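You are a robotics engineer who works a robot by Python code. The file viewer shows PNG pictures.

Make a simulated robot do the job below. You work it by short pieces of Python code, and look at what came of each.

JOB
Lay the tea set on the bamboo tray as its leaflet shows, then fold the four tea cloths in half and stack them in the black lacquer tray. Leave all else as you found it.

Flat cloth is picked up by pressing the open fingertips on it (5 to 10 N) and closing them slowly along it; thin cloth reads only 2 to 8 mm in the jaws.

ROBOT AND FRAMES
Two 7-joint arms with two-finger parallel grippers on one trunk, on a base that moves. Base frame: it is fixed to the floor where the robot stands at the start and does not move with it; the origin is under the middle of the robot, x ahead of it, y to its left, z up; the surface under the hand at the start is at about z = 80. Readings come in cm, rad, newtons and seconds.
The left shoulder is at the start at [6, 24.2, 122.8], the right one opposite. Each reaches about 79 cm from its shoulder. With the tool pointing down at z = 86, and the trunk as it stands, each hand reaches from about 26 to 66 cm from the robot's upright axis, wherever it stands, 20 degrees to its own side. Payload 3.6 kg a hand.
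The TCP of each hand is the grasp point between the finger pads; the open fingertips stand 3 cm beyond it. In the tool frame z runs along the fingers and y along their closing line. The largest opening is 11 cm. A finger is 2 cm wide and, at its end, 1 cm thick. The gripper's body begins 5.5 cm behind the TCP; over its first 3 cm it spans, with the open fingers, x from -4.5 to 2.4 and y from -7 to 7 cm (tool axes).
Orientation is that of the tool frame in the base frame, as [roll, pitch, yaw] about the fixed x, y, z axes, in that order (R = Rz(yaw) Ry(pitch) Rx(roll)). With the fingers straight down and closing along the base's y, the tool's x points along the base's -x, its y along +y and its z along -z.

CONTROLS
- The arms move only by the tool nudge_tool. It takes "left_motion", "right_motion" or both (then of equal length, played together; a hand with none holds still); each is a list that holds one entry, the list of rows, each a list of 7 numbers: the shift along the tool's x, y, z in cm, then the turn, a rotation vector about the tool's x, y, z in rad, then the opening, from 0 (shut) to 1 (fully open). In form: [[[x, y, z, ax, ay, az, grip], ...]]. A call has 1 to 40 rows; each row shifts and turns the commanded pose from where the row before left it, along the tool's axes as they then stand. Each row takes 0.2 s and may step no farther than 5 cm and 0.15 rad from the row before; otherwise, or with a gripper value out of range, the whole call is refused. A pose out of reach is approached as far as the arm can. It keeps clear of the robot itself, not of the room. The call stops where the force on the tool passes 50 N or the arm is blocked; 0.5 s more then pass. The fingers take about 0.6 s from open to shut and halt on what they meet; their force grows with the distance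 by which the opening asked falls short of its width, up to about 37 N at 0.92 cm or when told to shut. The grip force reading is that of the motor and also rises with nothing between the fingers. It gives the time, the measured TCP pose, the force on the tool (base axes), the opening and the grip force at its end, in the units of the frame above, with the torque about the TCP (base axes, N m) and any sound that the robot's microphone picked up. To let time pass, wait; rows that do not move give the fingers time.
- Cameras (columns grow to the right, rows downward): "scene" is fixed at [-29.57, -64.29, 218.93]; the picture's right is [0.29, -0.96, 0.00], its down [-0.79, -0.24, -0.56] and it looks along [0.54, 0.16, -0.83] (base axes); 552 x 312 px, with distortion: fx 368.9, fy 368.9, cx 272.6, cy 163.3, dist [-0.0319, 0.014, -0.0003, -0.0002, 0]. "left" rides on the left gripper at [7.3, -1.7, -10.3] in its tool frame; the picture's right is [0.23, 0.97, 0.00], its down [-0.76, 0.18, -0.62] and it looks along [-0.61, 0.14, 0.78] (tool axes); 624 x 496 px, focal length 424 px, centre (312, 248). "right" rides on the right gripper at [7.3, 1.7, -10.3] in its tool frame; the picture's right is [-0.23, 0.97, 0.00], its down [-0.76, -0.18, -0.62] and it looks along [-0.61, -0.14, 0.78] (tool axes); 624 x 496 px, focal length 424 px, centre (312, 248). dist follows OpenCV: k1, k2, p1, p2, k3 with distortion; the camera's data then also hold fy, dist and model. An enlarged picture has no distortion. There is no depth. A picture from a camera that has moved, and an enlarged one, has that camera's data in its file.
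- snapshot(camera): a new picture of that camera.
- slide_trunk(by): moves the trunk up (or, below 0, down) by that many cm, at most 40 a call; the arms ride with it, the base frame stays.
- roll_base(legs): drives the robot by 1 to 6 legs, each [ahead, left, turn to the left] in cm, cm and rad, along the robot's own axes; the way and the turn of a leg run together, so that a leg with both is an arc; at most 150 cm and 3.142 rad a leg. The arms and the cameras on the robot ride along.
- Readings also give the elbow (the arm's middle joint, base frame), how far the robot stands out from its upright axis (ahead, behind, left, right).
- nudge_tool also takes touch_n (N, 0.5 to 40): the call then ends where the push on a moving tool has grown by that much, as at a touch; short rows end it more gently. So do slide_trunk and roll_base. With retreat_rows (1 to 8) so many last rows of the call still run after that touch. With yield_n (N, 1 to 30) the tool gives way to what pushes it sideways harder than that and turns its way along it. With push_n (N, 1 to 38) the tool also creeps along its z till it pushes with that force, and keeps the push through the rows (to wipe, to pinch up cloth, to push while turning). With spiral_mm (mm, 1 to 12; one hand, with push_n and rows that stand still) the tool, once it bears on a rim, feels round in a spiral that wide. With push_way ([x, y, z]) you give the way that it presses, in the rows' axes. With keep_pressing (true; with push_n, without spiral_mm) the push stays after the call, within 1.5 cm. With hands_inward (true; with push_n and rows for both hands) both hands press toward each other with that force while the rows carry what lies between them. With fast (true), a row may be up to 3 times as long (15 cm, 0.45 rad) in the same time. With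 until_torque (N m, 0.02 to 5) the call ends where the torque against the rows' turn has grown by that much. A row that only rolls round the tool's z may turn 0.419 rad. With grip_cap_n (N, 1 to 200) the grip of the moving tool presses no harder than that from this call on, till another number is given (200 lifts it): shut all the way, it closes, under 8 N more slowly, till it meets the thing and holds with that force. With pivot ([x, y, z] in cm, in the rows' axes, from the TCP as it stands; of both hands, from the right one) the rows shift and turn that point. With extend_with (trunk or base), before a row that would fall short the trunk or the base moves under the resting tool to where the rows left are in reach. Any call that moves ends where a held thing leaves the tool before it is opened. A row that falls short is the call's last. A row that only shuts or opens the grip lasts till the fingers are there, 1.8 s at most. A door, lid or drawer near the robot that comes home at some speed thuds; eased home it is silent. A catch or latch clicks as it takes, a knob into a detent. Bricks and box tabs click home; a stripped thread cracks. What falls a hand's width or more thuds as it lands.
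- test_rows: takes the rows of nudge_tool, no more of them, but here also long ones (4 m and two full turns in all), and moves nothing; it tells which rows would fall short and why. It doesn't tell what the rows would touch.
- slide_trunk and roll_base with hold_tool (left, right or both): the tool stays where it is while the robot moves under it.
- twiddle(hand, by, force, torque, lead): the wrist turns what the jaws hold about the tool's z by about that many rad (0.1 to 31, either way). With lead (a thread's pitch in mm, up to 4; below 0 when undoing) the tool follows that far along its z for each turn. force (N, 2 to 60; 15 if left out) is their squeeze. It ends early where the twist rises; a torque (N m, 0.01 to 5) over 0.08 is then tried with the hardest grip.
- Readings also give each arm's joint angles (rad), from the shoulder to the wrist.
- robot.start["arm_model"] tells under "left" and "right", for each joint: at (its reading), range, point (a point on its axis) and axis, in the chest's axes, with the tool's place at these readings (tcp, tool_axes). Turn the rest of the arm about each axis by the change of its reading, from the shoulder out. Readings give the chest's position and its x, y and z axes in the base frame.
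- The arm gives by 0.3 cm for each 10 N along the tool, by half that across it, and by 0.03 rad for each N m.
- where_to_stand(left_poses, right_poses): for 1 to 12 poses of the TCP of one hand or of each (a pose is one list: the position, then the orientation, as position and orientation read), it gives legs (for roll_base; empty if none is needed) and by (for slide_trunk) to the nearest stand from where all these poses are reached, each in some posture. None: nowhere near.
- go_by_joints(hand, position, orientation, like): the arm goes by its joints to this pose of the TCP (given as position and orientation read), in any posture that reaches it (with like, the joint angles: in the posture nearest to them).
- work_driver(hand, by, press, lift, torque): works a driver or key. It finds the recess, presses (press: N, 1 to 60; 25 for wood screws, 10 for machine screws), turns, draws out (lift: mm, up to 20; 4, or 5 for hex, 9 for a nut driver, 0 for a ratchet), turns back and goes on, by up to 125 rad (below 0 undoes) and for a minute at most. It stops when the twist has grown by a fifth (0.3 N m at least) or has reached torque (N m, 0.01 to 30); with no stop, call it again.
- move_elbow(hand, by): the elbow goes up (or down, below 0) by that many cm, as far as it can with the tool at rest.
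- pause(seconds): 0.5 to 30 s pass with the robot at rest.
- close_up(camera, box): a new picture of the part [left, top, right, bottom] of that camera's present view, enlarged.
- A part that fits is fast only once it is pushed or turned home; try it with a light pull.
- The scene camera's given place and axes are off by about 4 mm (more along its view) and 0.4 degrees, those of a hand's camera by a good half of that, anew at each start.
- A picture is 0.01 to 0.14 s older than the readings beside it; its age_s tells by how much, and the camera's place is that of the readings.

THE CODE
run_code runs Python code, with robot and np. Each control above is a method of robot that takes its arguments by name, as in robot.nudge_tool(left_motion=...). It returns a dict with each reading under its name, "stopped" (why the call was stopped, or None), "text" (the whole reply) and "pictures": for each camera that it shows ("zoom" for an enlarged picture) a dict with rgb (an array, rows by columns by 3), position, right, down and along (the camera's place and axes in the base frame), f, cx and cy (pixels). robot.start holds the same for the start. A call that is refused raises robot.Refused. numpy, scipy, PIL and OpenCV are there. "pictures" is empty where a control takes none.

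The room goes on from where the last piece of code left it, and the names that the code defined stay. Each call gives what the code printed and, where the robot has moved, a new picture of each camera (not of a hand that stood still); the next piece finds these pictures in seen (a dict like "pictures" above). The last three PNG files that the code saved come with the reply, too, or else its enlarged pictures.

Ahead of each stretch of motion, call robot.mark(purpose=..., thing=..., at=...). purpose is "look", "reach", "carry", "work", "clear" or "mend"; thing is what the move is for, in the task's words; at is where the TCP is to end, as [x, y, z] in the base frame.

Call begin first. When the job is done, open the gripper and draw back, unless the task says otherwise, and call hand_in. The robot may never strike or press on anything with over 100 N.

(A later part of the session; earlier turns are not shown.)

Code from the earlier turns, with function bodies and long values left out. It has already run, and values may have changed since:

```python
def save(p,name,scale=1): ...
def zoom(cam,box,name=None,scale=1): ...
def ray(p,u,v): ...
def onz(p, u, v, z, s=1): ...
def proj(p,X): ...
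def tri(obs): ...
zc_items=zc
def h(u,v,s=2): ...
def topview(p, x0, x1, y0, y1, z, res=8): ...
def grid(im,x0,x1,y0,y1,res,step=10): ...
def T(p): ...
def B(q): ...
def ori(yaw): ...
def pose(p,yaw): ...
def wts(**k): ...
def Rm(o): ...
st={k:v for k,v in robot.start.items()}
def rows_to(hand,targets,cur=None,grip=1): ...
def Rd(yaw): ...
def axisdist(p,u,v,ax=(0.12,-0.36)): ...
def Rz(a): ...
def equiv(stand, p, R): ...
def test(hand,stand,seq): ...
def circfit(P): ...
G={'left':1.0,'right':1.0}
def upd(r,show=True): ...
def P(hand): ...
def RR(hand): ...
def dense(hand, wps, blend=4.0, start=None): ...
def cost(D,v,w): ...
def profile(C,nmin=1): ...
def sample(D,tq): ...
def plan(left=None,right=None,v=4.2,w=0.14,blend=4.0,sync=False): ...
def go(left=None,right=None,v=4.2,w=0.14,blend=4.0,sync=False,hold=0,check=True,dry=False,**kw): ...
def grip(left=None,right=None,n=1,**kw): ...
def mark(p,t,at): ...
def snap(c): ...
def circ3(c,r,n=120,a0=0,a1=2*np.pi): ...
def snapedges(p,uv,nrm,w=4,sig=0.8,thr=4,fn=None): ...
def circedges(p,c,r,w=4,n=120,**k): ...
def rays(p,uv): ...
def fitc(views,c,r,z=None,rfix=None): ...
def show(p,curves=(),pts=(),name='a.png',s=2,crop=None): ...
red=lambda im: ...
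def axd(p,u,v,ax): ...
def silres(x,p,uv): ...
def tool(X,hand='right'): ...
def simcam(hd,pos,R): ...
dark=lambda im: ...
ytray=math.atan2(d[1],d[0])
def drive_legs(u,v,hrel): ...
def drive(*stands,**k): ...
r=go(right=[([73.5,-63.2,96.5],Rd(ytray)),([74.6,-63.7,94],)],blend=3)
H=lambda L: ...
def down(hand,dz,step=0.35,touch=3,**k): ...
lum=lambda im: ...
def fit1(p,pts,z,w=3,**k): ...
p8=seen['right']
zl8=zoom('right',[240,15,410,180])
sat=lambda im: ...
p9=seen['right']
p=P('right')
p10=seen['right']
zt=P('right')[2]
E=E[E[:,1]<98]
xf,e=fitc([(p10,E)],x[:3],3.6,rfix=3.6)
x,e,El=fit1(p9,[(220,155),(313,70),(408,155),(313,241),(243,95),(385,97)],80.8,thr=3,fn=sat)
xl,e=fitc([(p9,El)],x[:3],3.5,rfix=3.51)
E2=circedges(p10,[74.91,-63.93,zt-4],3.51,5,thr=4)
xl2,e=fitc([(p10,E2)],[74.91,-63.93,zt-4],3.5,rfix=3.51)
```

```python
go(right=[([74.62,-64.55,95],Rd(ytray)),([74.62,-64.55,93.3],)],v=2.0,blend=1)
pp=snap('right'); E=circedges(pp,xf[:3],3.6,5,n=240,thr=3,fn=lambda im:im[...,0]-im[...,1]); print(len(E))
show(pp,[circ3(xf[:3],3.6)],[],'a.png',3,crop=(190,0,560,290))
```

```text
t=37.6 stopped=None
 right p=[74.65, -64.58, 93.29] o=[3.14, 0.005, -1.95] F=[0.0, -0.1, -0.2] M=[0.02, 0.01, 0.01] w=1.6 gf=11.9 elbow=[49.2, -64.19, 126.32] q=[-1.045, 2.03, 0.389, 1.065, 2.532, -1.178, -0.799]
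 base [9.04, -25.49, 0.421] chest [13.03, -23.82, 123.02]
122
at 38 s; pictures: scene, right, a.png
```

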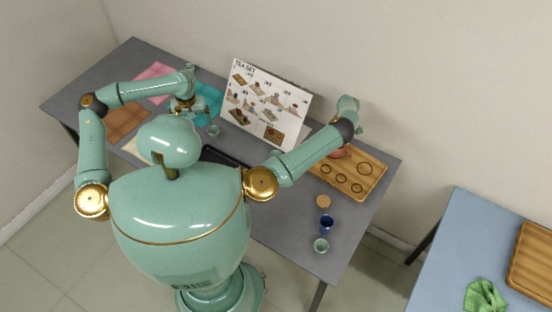

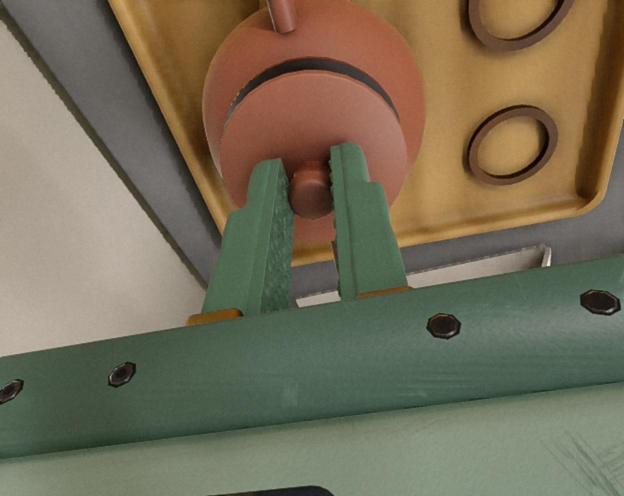

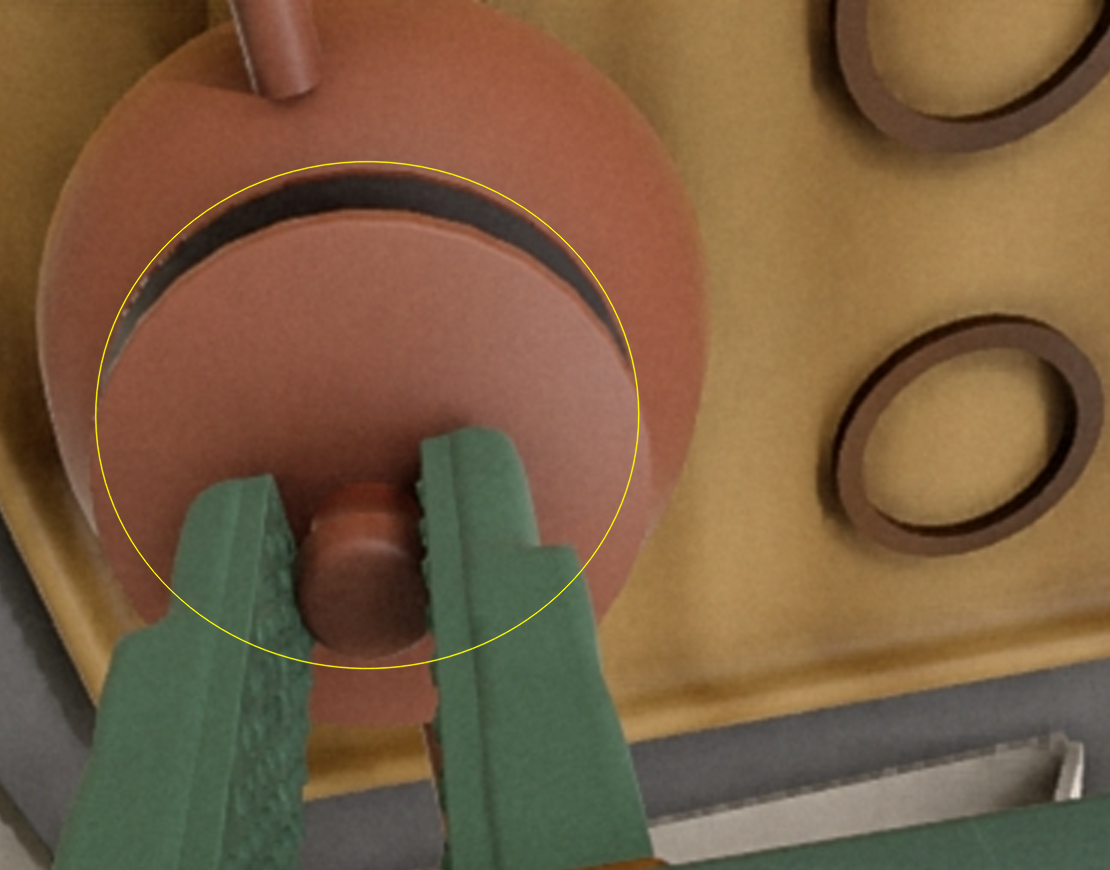

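```python
def downto(hand,target,step=0.3,touch=2.5,**k):
    d=np.array(target)-P(hand); n=int(np.ceil(np.linalg.norm(d)/step)); dd=RR(hand).T@d/n
    r=robot.nudge_tool(**{hand+'_motion':[[[*map(float,dd),0,0,0,G[hand]]]*n]},touch_n=touch,**k); return upd(r,hand)
downto('right',[74.7,-64.42,91.2],0.3,2.5)
```

```text
t=39.3 stopped=stopped in row 6 (right hand): the force on the tool changed by as much as was asked; the commanded pose now lies on the row's line, as far along as the tool got
 right p=[74.6, -64.49, 92.05] o=[3.14, 0.005, -1.95] F=[-0.2, -0.1, -0.4] M=[0.01, -0.02, 0.0] w=1.6 gf=12.2 elbow=[49.5, -63.9, 125.7] q=[-1.096, 2.039, 0.407, 1.051, 2.541, -1.148, -0.817]
 base [9.04, -25.5, 0.421] chest [13.01, -23.82, 123.02]
at 39 s; pictures: scene, right
```

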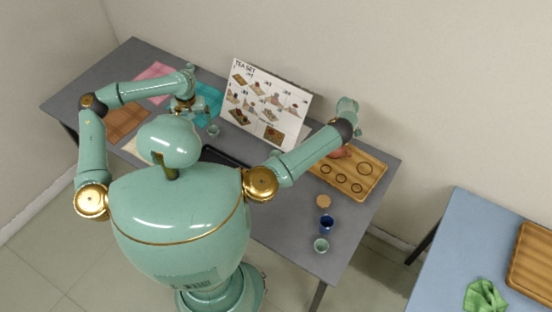

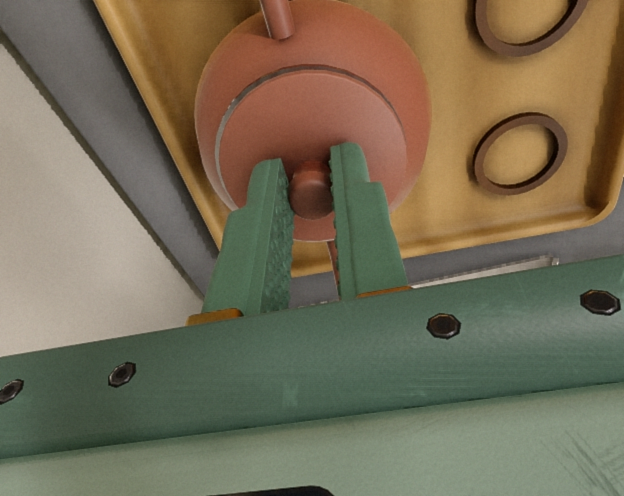

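```python
p11=seen['right']
top=np.array([(620,128),(596,145),(572,172),(559,200),(559,222),(570,234),(590,240),(615,240)],float)
bot=np.array([(507,135),(512,110),(530,85),(555,69),(585,62)],float)
print(fitc([(p8,bot)],(35.5,-67.5,80),3,z=79.9))
for z in (87,87.5,88,88.5): print(fitc([(p8,top)],(35.5,-67.5,z),3,z=z))
for n,pts,z in [('r4',[(99,195),(128,168),(186,210),(155,240),(170,182),(110,222)],81.2),('caddyring',[(0,222),(35,233),(62,258),(69,280),(55,300),(25,305),(0,301)],81.2),('cadlid',[(358,263),(363,245),(375,232),(385,227),(360,282),(367,295)],81.5)]:
    print(n,fitc([(p8,np.array(pts,float))],onz(p8,*pts[0],z)+[-1,0,0] ,3,z=z),circfit([onz(p8,*q,z) for q in pts]))
p=P('right')
go(right=[(p+[0,0,5],None,0.35),([42,-67.3,98],None,0.75),([35.4,-67.5,95.5],None,0.8),([35.4,-67.5,88],None,0.8)],blend=3,dry=True)
```

```text
(array([ 36.11, -67.79,  79.9 ,   2.74]), np.float64(0.00591157648036944))
(array([ 36.54, -68.22,  87.  ,   2.69]), np.float64(0.03957065250920522))
(array([ 36.57, -68.57,  87.5 ,   2.78]), np.float64(0.03491004326580405))
(array([ 36.92, -69.19,  88.  ,   2.5 ]), np.float64(0.03743098441201331))
(array([ 36.98, -69.56,  88.5 ,   2.57]), np.float64(0.03493945934074172))
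r4 (array([ 57.15, -76.75,  81.2 ,   2.38]), np.float64(0.009659079727915687)) (array([ 57.15, -76.74]), np.float64(2.386209669986861), np.float64(0.019410576478888972))
caddyring (array([  455.57, 51953.19,    81.2 , 52031.66]), np.float64(1.3957261457835557)) (array([ 67.47, -78.52]), np.float64(3.5869422573654486), np.float64(0.08210939416583839))
cadlid (array([ 46.11, -63.98,  81.5 ,   4.06]), np.float64(0.026137684125627114)) (array([ 46.23, -64.19]), np.float64(3.902454853949858), np.float64(0.06377977648121755))
14 every row is in reach
at 39 s; pictures: scene
```

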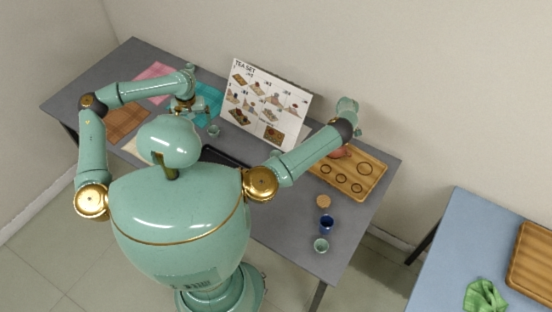

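```python
mark('clear','teapot lid',[74.6,-64.5,97])
grip(right=0.32)
mark('reach','tea caddy',[36.0,-67.7,95.5])
p=P('right')
go(right=[(p+[0,0,5],None,0.35),([42,-67.3,98],None,0.75),([36.0,-67.7,95.5],None,0.8)],blend=3)
```

```text
t=40.0 stopped=None
 right p=[74.67, -64.5, 91.98] o=[3.14, 0.005, -1.95] F=[0.0, 0.2, 0.1] M=[-0.03, 0.0, 0.0] w=3.5 gf=0.1 elbow=[49.6, -63.81, 125.59] q=[-1.103, 2.042, 0.41, 1.044, 2.546, -1.148, -0.822]
 base [9.04, -25.5, 0.421] chest [13.03, -23.83, 123.02]
t=43.4 stopped=None
 right p=[36.04, -67.77, 95.68] o=[3.141, 0.004, -1.942] F=[0.1, -0.1, 0.0] M=[0.03, 0.03, 0.0] w=8.7 gf=0.0 elbow=[8.2, -66.32, 106.61] q=[-0.89, 0.33, 1.26, 2.423, 2.07, -2.438, -0.218]
 base [9.04, -25.5, 0.421] chest [13.01, -23.83, 122.97]
at 43 s; pictures: scene, right
```

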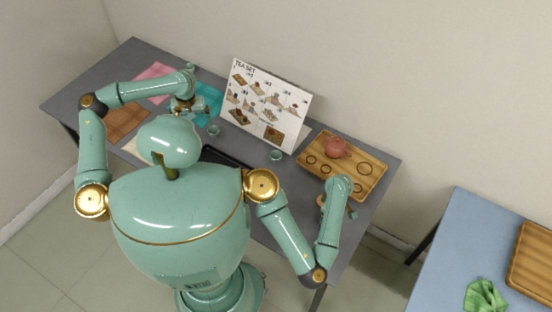

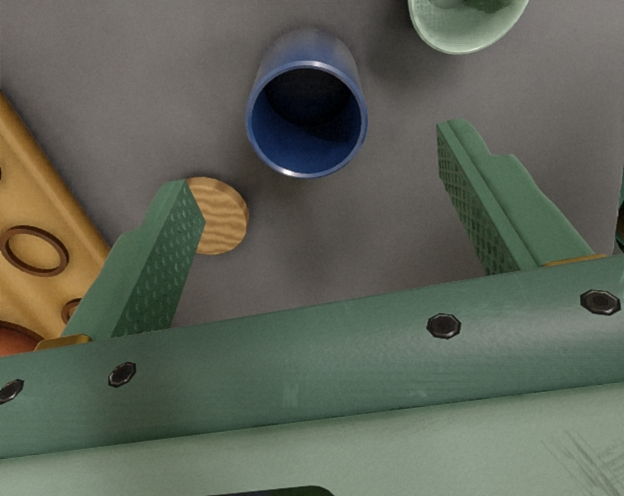

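```python
p12=seen['right']
z12=zoom('right',[225,20,390,185])
blue=lambda im: -(im[...,2]-im[...,0])
x,e,E=fit1(p12,[(247,122),(307,61),(368,118),(307,178),(265,162),(352,160)],87.5,thr=3,fn=blue); print(x,e)
E=circedges(z12,x[:3],x[3],6,thr=1.5,fn=blue); E=E[E[:,1]>200]
for z in (86.5,87,87.5,88): print(fitc([(z12,E)],x[:3],x[3],z=z))
xc,e=fitc([(z12,E)],x[:3],x[3],rfix=2.85); print(xc)
show(z12,[circ3(xc[:3],xc[3]),circ3([xc[0],xc[1],80],xc[3])],[],'a.png')
zs12=zoom('scene',[315,130,360,170],'c.png',2)
```

```text
[ 36.29 -67.91  87.5    2.75] 0.009453430598683976
(array([ 36.55, -67.55,  86.5 ,   2.91]), np.float64(0.0034716698892180986))
(array([ 36.43, -67.71,  87.  ,   2.84]), np.float64(0.003389526536815346))
(array([ 36.31, -67.88,  87.5 ,   2.76]), np.float64(0.0033068163759009117))
(array([ 36.18, -68.05,  88.  ,   2.69]), np.float64(0.003224175301418608))
[ 36.45 -67.69  86.92   2.85]
at 43 s; pictures: a.png, c.png
```

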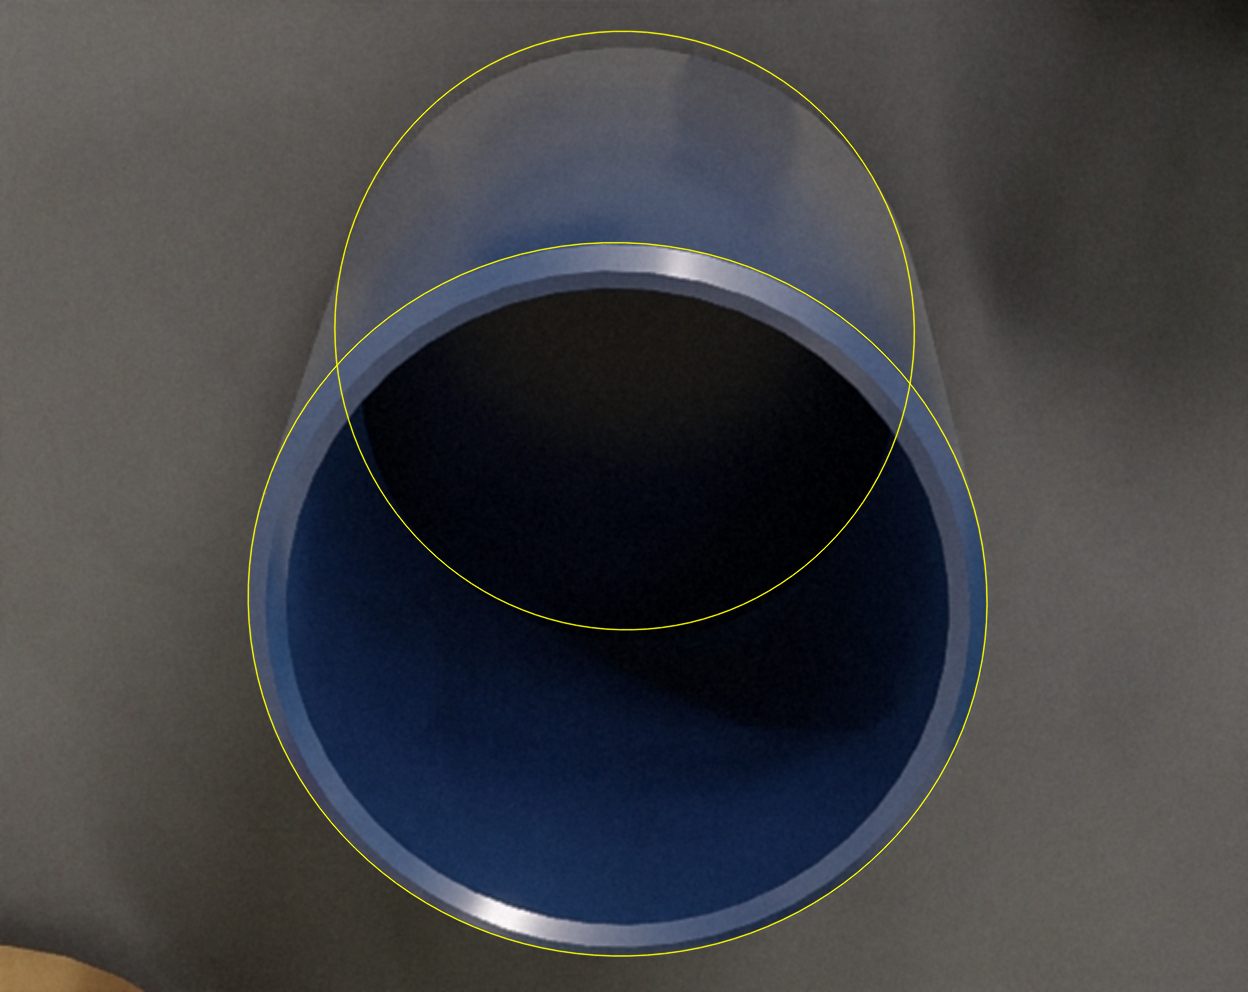

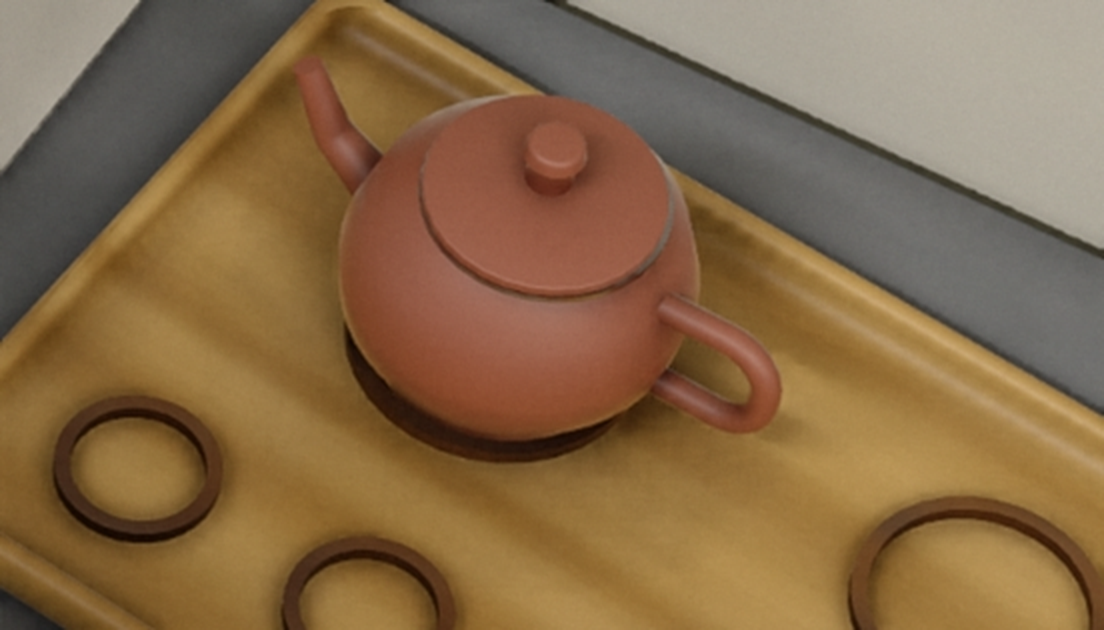

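```python
mark('reach','tea caddy',[36.43,-67.7,87.2])
go(right=[([36.43,-67.7,91.5],Rd(ytray),0.68),([36.43,-67.7,87.2],None,0.66)],v=2.8,blend=2)
grip(right=0.0,grip_cap_n=15)
```

```text
t=44.7 stopped=None
 right p=[36.39, -67.73, 87.1] o=[-3.142, 0.002, -1.95] F=[0.1, 0.3, 0.2] M=[-0.04, 0.0, -0.01] w=7.3 gf=0.2 elbow=[9.4, -59.61, 99.59] q=[-0.641, 0.143, 1.084, 2.278, 1.655, -2.388, -0.513]
 base [9.04, -25.5, 0.421] chest [12.98, -23.83, 123.06]
t=46.0 stopped=None
 right p=[36.32, -67.69, 87.21] o=[3.14, 0.0, -1.95] F=[0.6, 0.0, 1.3] M=[0.0, 0.09, -0.01] w=5.97 gf=14.1 elbow=[9.3, -59.7, 99.72] q=[-0.646, 0.145, 1.084, 2.279, 1.658, -2.388, -0.508]
 base [9.04, -25.5, 0.421] chest [12.97, -23.82, 123.06]
at 46 s; pictures: scene, right
```

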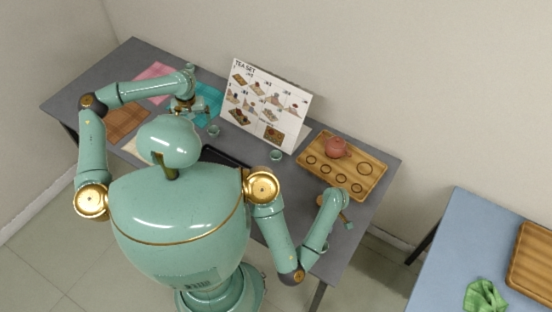

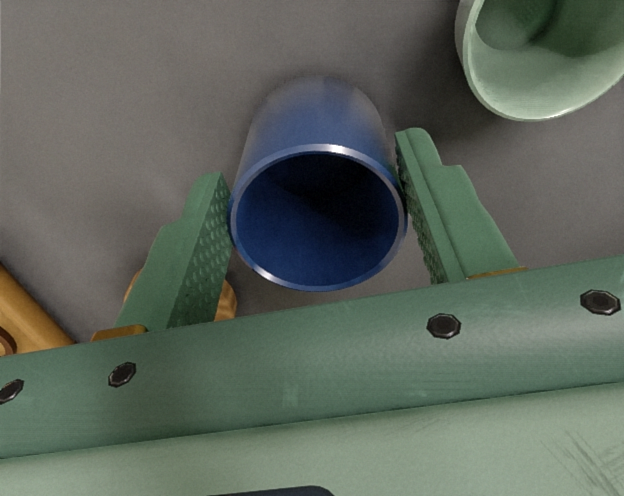

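```python
p13=seen['right']
mark('carry','tea caddy',[69.5,-78.8,88.1])
p=P('right')
go(right=[(p+[0,0,7.5],),([58,-75,96],),([69.5,-78.8,94.5],)],blend=4)
```

```text
t=47.7 stopped=stopped in row 4 (right hand): the held thing left the tool; the commanded pose is now the measured one
 right p=[41.77, -69.54, 95.0] o=[3.138, -0.002, -1.953] F=[0.2, 0.2, -0.3] M=[-0.04, 0.03, 0.01] w=3.63 gf=0.1 elbow=[13.7, -69.81, 106.89] q=[-0.831, 0.531, 1.171, 2.251, 2.012, -2.379, -0.19]
 base [9.04, -25.5, 0.421] chest [12.95, -23.85, 123.09]
at 48 s; pictures: scene, right
```

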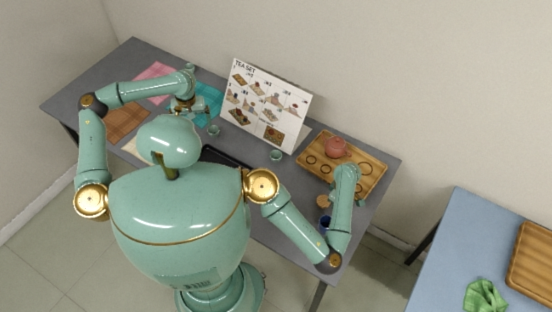

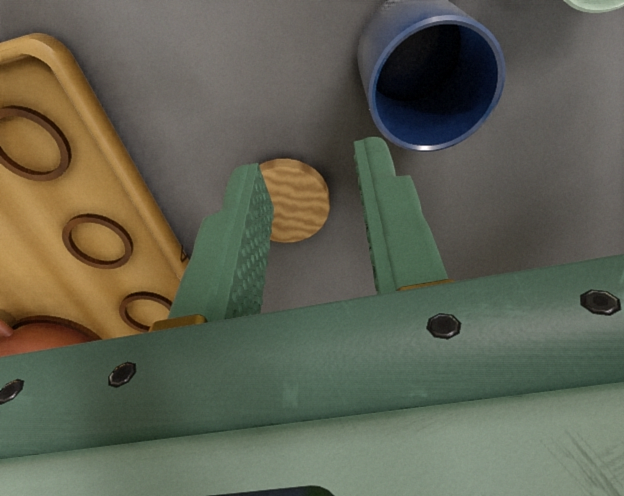

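```python
p14=seen['right']
print(r['text'][-300:])
x,e,E13=fit1(p13,[(229,220),(318,144),(408,215),(318,292),(255,165),(385,270)],86.5,thr=3,fn=blue); print(x,e)
x,e,E14=fit1(p14,[(368,95),(440,15),(506,70),(428,151),(390,40),(480,125)],86.5,thr=3,fn=blue); print(x,e)
E12=circedges(z12,xc[:3],xc[3],6,thr=1.5,fn=blue); E12=E12[E12[:,1]>200]
print(fitc([(z12,E12),(p13,E13)],xc[:3],2.9))
for z in (85,85.5,86,86.5,87,87.5): print(z,[fitc([v],xc[:3],2.9,z=z)[0] for v in((z12,E12),(p13,E13),(p14,E14))])
show(p13,[],[E13],'a.png',4,crop=(180,50,470,310))
z14=zoom('right',[340,0,520,165],'b.png',2)
zs14=zoom('scene',[300,190,360,260],'c.png',2)
```

```text
turn about the tool's z of: [3.316, -2.618]
trunk travel left (down, up): [-34.4, 41.9]
robot x, y, heading: [9.04, -25.49, 0.421]
stands out: [50.0, 29.0, 31.0, 68.0]
chest position: [13.02, -23.82, 123.03]
chest axes: [[0.9072, 0.4057, -0.1116], [-0.4082, 0.9129, 0.0005], [0.1021, 0.0451, 0.9938]]
[ 36.43 -67.35  86.5    2.86] 0.009835375765396392
[ 36.55 -67.69  86.5    2.91] 0.01824102285653817
(array([ 36.5 , -67.6 ,  86.66,   2.89]), np.float64(0.019445318057725647))
85 [array([ 36.92, -67.04,  85.  ,   3.14]), array([ 37.02, -66.46,  85.  ,   3.25]), array([ 36.48, -67.05,  85.  ,   3.14])]
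85.5 [array([ 36.8 , -67.21,  85.5 ,   3.06]), array([ 36.82, -66.76,  85.5 ,   3.12]), array([ 36.5 , -67.26,  85.5 ,   3.06])]
86 [array([ 36.68, -67.38,  86.  ,   2.99]), array([ 36.63, -67.06,  86.  ,   2.99]), array([ 36.53, -67.48,  86.  ,   2.99])]
86.5 [array([ 36.55, -67.55,  86.5 ,   2.91]), array([ 36.43, -67.35,  86.5 ,   2.86]), array([ 36.55, -67.69,  86.5 ,   2.91])]
87 [array([ 36.43, -67.71,  87.  ,   2.84]), array([ 36.23, -67.65,  87.  ,   2.73]), array([ 36.58, -67.91,  87.  ,   2.83])]
87.5 [array([ 36.31, -67.88,  87.5 ,   2.76]), array([ 36.03, -67.95,  87.5 ,   2.6 ]), array([ 36.6 , -68.12,  87.5 ,   2.75])]
at 49 s; pictures: a.png, b.png, c.png
```

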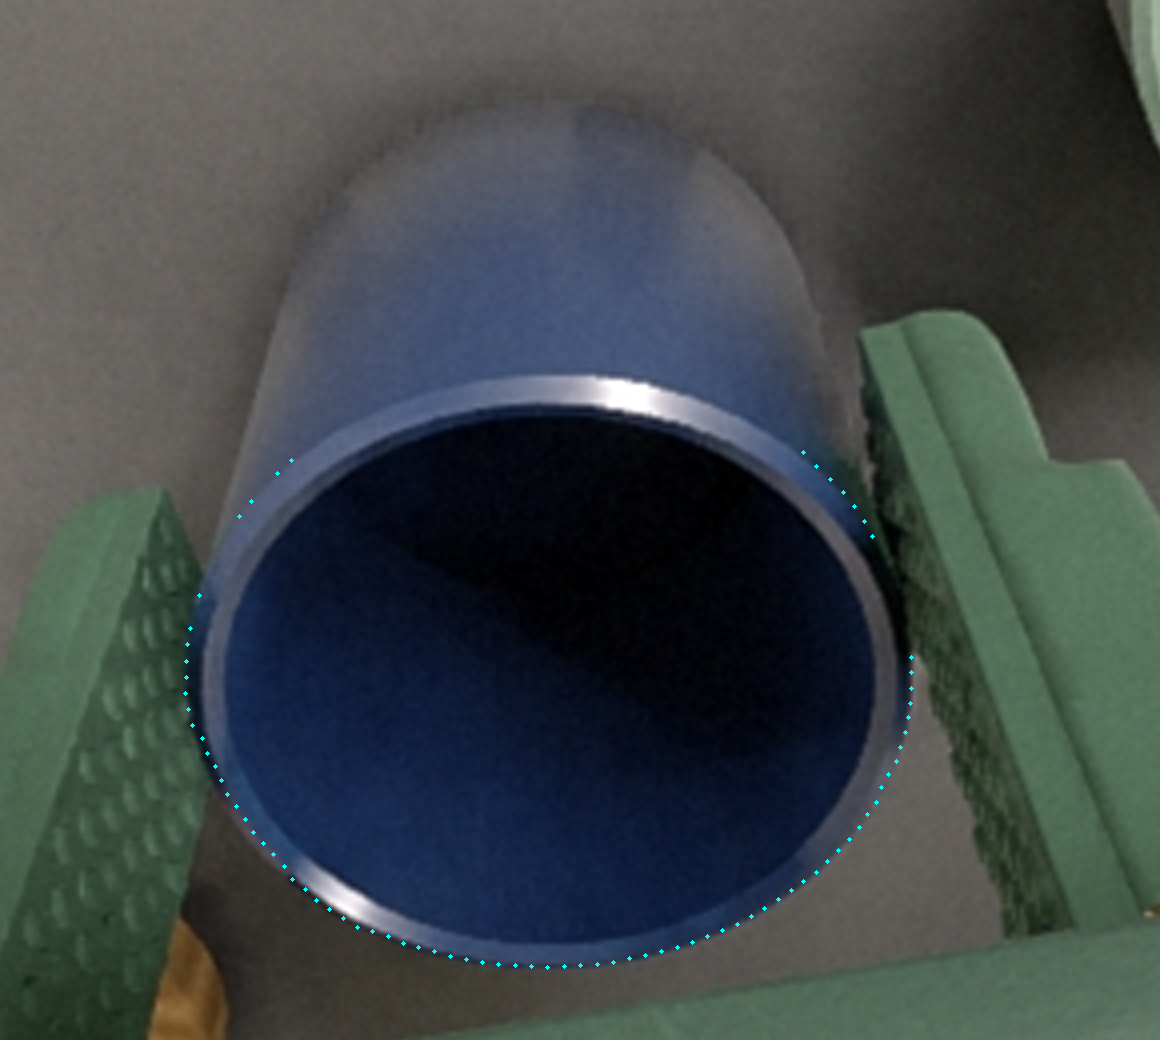

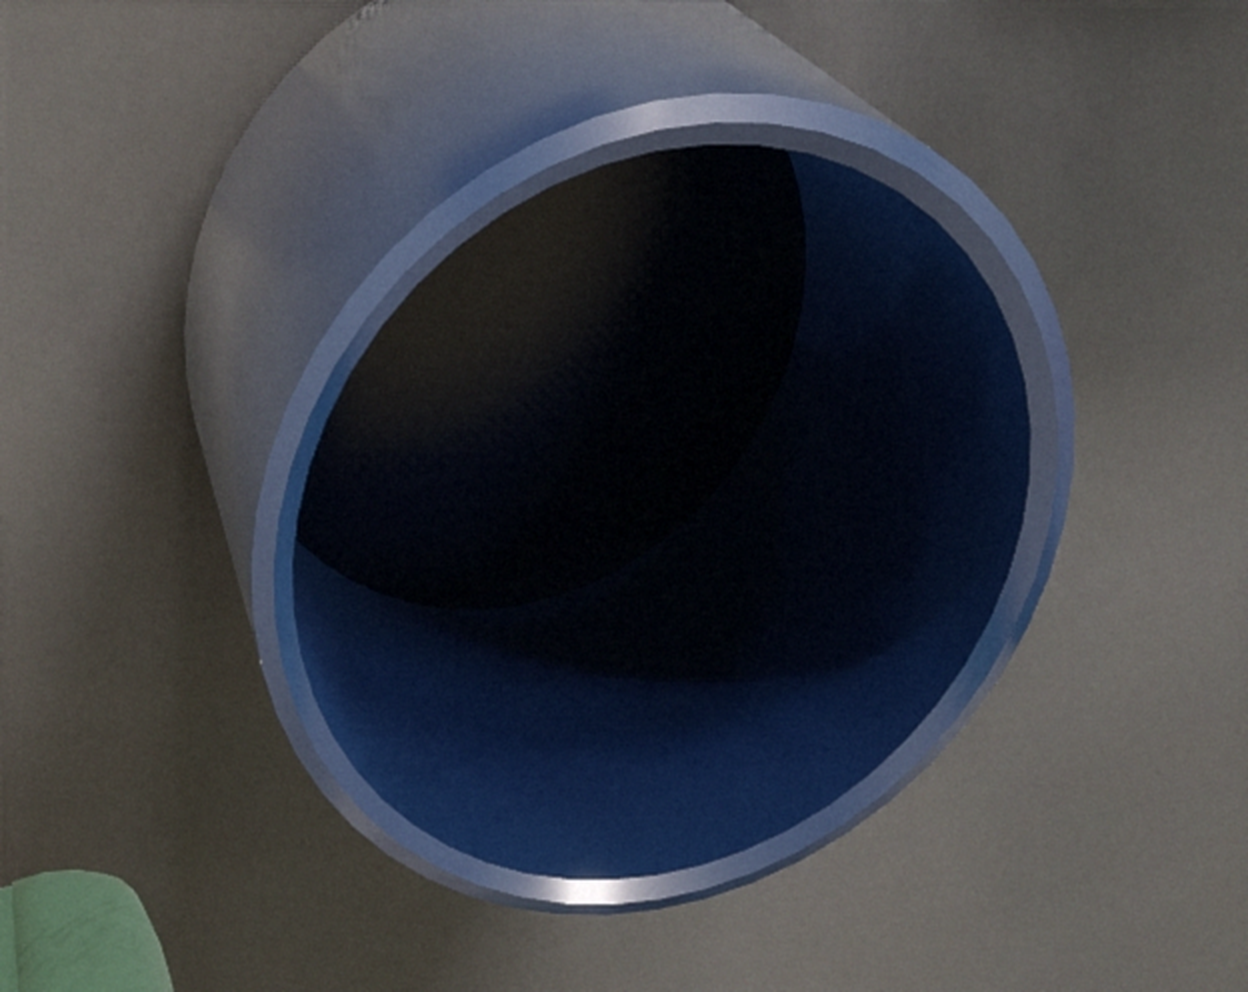

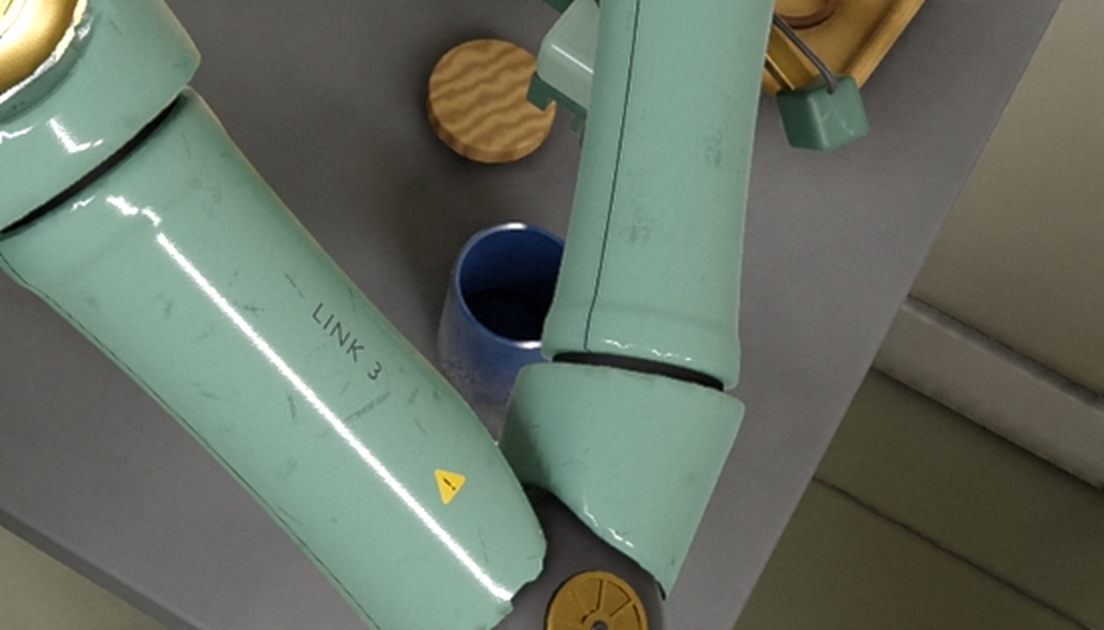

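```python
for p_,nm in((zc_items,'before'),(zs14,'after')):
    E=circedges(p_,[36.75,-66.3,86.3],2.6,5,thr=2,fn=lambda im:im.mean(2)); 
    if nm=='after': E=E[E[:,0]<268]
    print(nm,fitc([(p_,E)],[36.75,-66.3,86.3],2.6,z=86.3,rfix=2.72))
x,e,E=fit1(p14,[(63,232),(88,213),(133,246),(108,269),(118,222),(75,257)],81.2,thr=3,fn=red); print('r3',x,fitc([(p14,E)],x[:3],2.45,rfix=2.47))
x,e,E=fit1(p14,[(260,163),(285,158),(315,172),(329,202),(318,230),(290,242)],81.5,thr=3,fn=sat); E=E[E[:,0]>275]; print('lid',x,fitc([(p14,E)],x[:3],3,rfix=3.0))
cadlid14=fitc([(p14,E)],x[:3],3,rfix=3.0)[0]
show(zc_items,[circ3([36.72,-66.25,86.3],3.0),circ3([36.72,-66.25,80],3.0)],[],'a.png',4,crop=(250,90,380,250))
show(zs14,[circ3([36.72,-66.25,86.3],3.0),circ3([36.72,-66.25,80],3.0)],[],'b.png',3,crop=(190,0,330,230))
show(z14,[circ3([36.53,-67.48,86],2.99),circ3([36.53,-67.48,79.5],2.99)],[],'c.png',2)
print(st['right_force'],st['right_gripper_width'])
```

```text
before (array([ 36.76, -66.43,  86.3 ,   2.72]), np.float64(0.033169965253252665))
after (array([ 36.65, -66.44,  86.3 ,   2.72]), np.float64(0.010980758969811433))
r3 [ 60.58 -69.36  81.2    2.49] (array([ 60.36, -69.42,  81.42,   2.47]), np.float64(0.038339909733900335))
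lid [ 47.67 -64.53  81.5    3.23] (array([ 46.86, -65.56,  83.56,   3.  ]), np.float64(0.02546183859021145))
[0.2, 0.2, -0.3] 3.63
at 49 s; pictures: a.png, b.png, c.png
```

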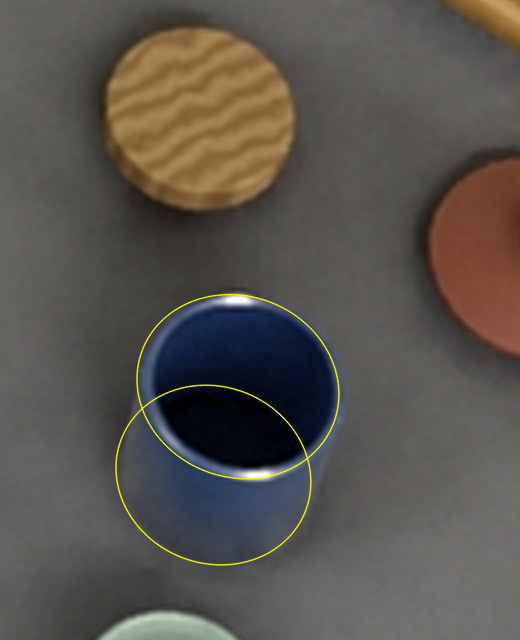

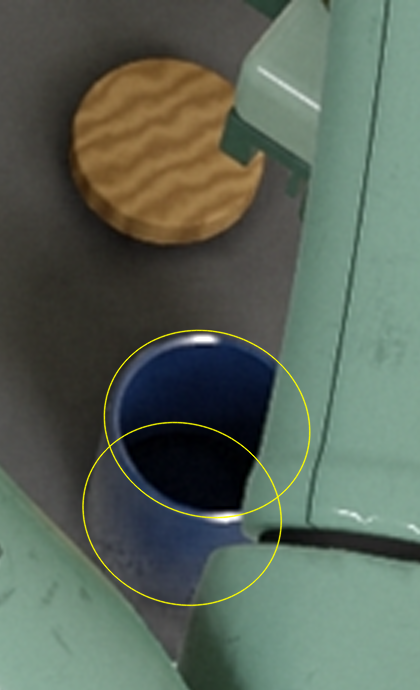

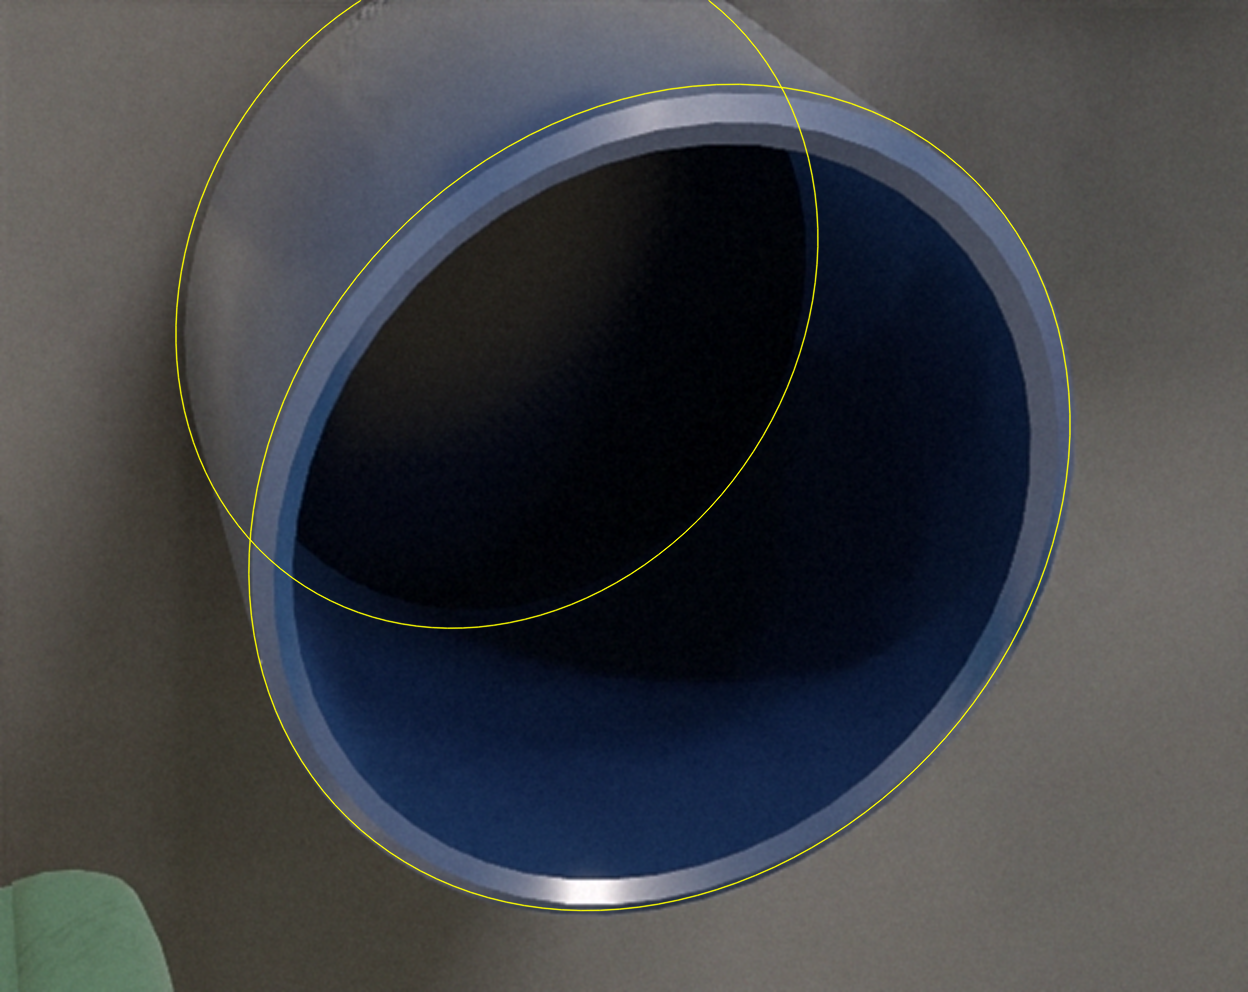

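```python
mark('mend','tea caddy',[36.6,-67.25,85.2])
G['right']=0.33
go(right=[([37.2,-67.5,93],Rd(ytray),0.68),([36.6,-67.25,90.5],None,0.68),([36.6,-67.25,85.2],None,0.66)],v=2.8,blend=1.5)
p15=snap('right')
x,e,E15=fit1(p15,[tuple(q) for q in proj(p15,circ3([36.6,-67.3,86.2],2.96,8))],86.2,w=8,thr=3,fn=blue)
E15=E15[E15[:,1]<305]
for z in (85.8,86.2,86.6,87): x,e=fitc([(p15,E15)],x[:3],2.9,z=z); print(x,e,tool(x[:3]))
show(p15,[],[E15],'a.png',3,crop=(150,50,500,340))
```

```text
t=51.1 stopped=None
 right p=[36.51, -67.19, 85.16] o=[3.14, 0.0, -1.948] F=[-0.2, -0.1, -0.4] M=[0.02, -0.02, 0.0] w=7.2 gf=0.1 elbow=[9.9, -57.5, 98.09] q=[-0.576, 0.089, 1.061, 2.246, 1.55, -2.372, -0.592]
 base [9.04, -25.5, 0.421] chest [12.95, -23.84, 123.08]
[ 36.83 -66.99  85.8    3.05] 0.012766448873663183 [-0.3  -0.22 -0.64]
[ 36.64 -67.26  86.2    2.92] 0.012163728203028246 [ 0.01 -0.14 -1.04]
[ 36.45 -67.52  86.6    2.79] 0.011569543122782466 [ 0.33 -0.06 -1.44]
[ 36.26 -67.79  87.     2.67] 0.010985058283126348 [ 0.65  0.02 -1.84]
at 51 s; pictures: scene, right, a.png
```

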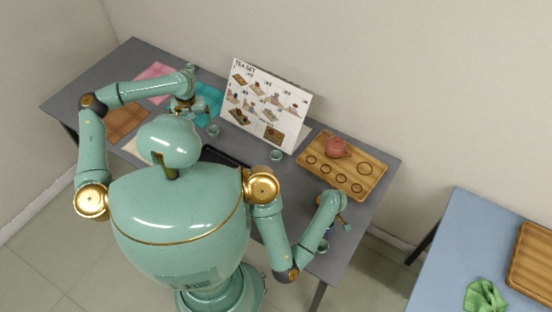

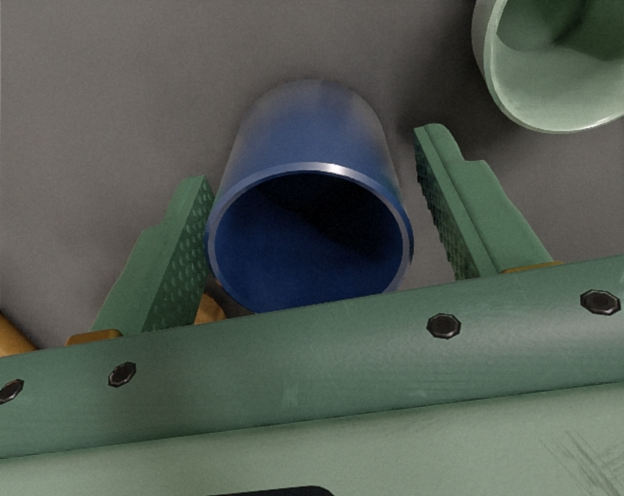

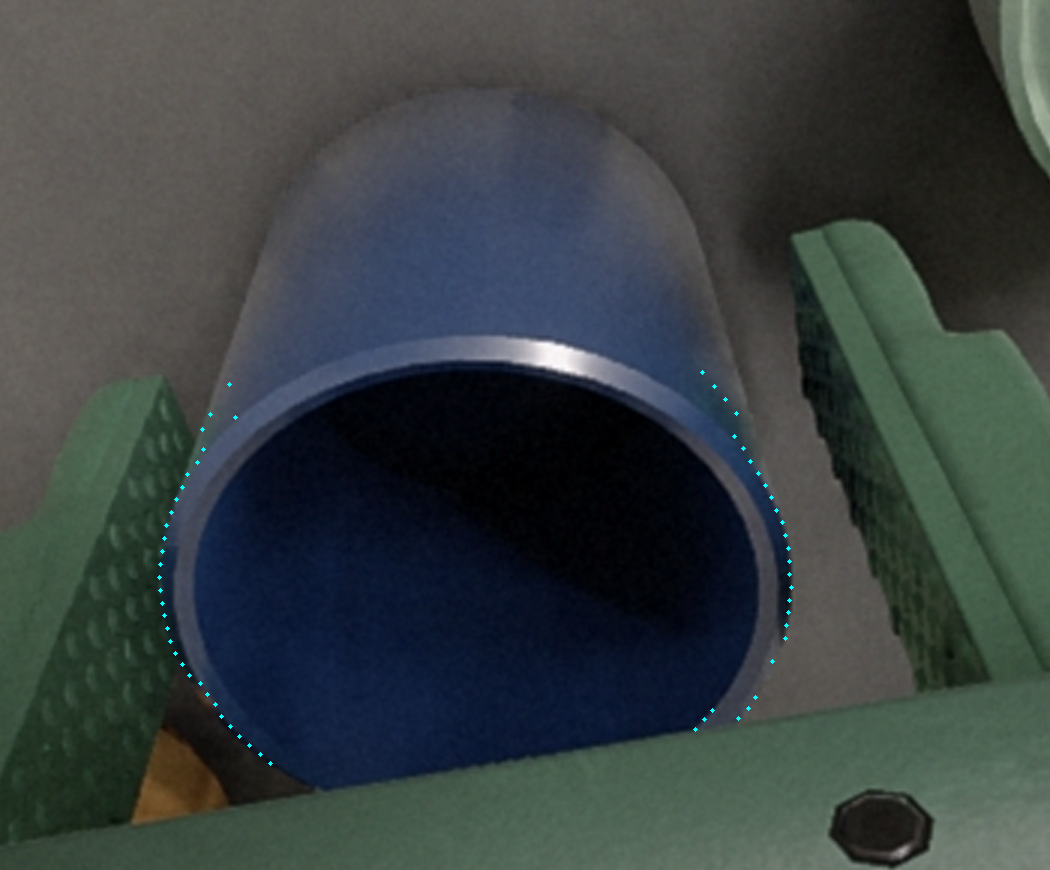

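```python
r=grip(right=0.0,n=3,grip_cap_n=25); print(r['text'])
```

```text
t=52.9 stopped=None
 right p=[36.58, -67.26, 85.19] o=[3.135, 0.0, -1.95] F=[-1.1, 2.2, 1.7] M=[-0.01, 0.1, -0.06] w=5.97 gf=22.1 elbow=[9.98, -57.8, 98.22] q=[-0.578, 0.099, 1.058, 2.239, 1.559, -2.375, -0.579]
 base [9.04, -25.49, 0.421] chest [12.93, -23.81, 123.08]
clock: 52.9
left_position: [47.49, -11.05, 115.09]
left_orientation: [-3.142, -0.007, -2.721]
left_force: [0.6, -0.1, 0.1]
left_mean force: [0.61, -0.21, 0.14]
left_moment: [0.02, 0.08, 0.01]
left_gripper_width: 11.0
left_grasp_force: 0.0
left_joint angles: [1.984, 0.15, -1.56, 1.635, 2.522, -1.963, 2.136]
left_elbow: [31.39, 12.89, 132.31]
right_position: [36.58, -67.26, 85.19]
right_orientation: [3.135, 0.0, -1.95]
right_force: [-1.1, 2.2, 1.7]
right_mean force: [-0.3, 0.2, 0.83]
right_moment: [-0.01, 0.1, -0.06]
right_gripper_width: 5.97
right_grasp_force: 22.1
right_joint angles: [-0.578, 0.099, 1.058, 2.239, 1.559, -2.375, -0.579]
right_elbow: [9.98, -57.8, 98.22]
right joints allow a turn about the tool's z of: [3.491, -2.443]
trunk travel left (down, up): [-34.4, 41.9]
robot x, y, heading: [9.04, -25.49, 0.421]
stands out: [47.0, 29.0, 31.0, 56.0]
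chest position: [12.93, -23.81, 123.08]
chest axes: [[0.9073, 0.4056, -0.111], [-0.4082, 0.9129, -0.0002], [0.1012, 0.0455, 0.9938]]
at 53 s; pictures: scene, right
```

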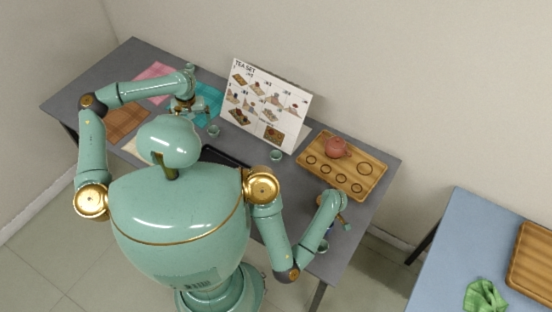

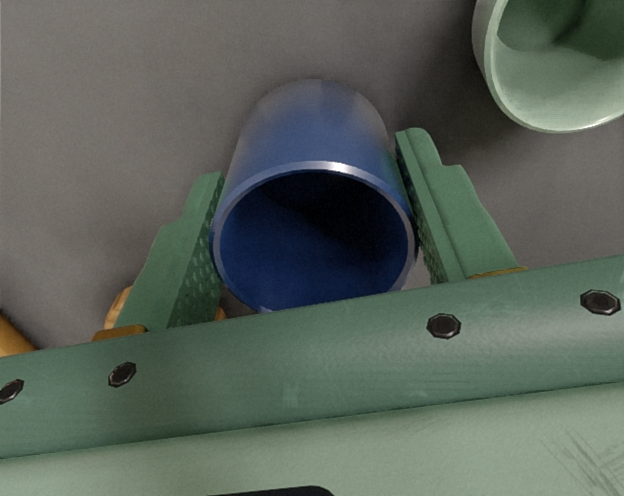

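```python
p16=seen['right']
mark('carry','tea caddy',[69.5,-78.8,86.1])
p=P('right')
r=go(right=[(p+[0,0,7],),([58,-75,94],),([69.5,-78.8,93],)],blend=3.5,v=3.0)
```

```text
t=56.7 stopped=None
 right p=[69.56, -78.74, 93.12] o=[3.14, -0.005, -1.946] F=[0.1, 0.2, -0.9] M=[-0.03, 0.02, 0.0] w=5.97 gf=21.7 elbow=[42.78, -67.8, 111.2] q=[0.463, 1.103, 0.208, 0.843, 1.541, -2.058, -0.812]
 base [9.04, -25.5, 0.421] chest [12.97, -23.87, 123.13]
at 57 s; pictures: scene, right
```

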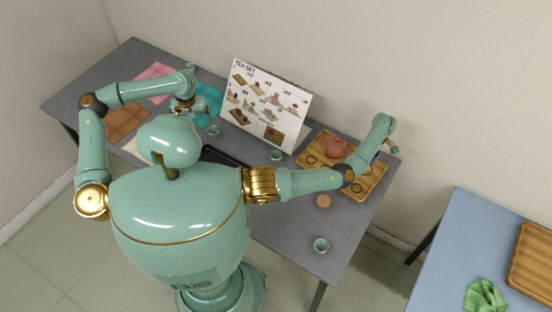

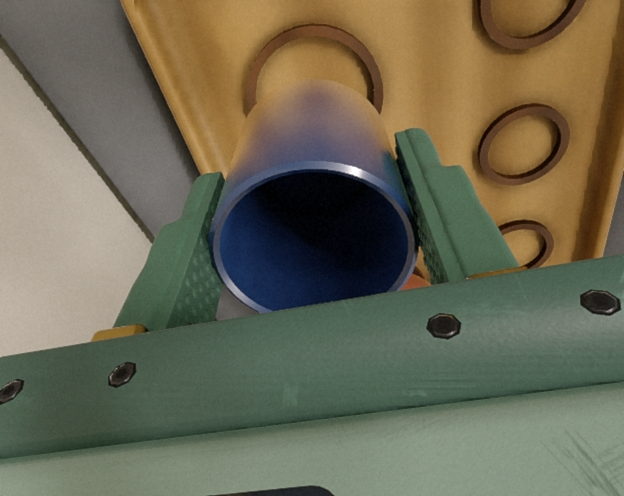

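```python
p17=seen['right']; zt=P('right')[2]
z17=zoom('right',[225,10,405,130],'b.png',2)
x,e,E=fit1(p17,[(246,95),(256,55),(280,33),(313,24),(350,32),(374,58),(383,92)],81.2,thr=3,fn=red); 
E=circedges(z17,x[:3],x[3],6,n=200,thr=1.5,fn=red); E=E[E[:,1]<300]
for z in (80.8,81.2,81.6): print('ring',fitc([(z17,E)],x[:3],x[3],z=z))
x,e,E=fit1(p17,[(478,152),(500,115),(540,103),(569,135),(548,172),(510,185)],81.2,thr=3,fn=red); print('r3',x,fitc([(p17,E)],x[:3],2.45,rfix=2.47))
x,e,E=fit1(p17,[(212,245),(235,188),(314,161),(395,190),(418,243),(400,288),(232,298)],zt+1,w=3,thr=3,fn=blue); E=E[E[:,1]<305]
x,e=fitc([(p17,E)],x[:3],3,rfix=2.97); print('caddy',x,e,tool(x[:3]))
show(p17,[circ3(x[:3],x[3]),circ3([x[0],x[1],zt-5.4],2.98)],[E],'a.png',3,crop=(150,0,500,340))
```

```text
ring (array([ 69.65, -78.45,  80.8 ,   3.65]), np.float64(0.010735353134594838))
ring (array([ 69.58, -78.56,  81.2 ,   3.58]), np.float64(0.01055777716860895))
ring (array([ 69.5 , -78.68,  81.6 ,   3.52]), np.float64(0.010379785154003729))
r3 [ 61.45 -69.74  81.2    2.5 ] (array([ 61.49, -69.91,  81.46,   2.47]), np.float64(0.026696372038855554))
caddy [ 69.64 -78.6   94.04   2.97] 0.00794384280776228 [-0.16 -0.02 -0.92]
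at 57 s; pictures: b.png, a.png
```

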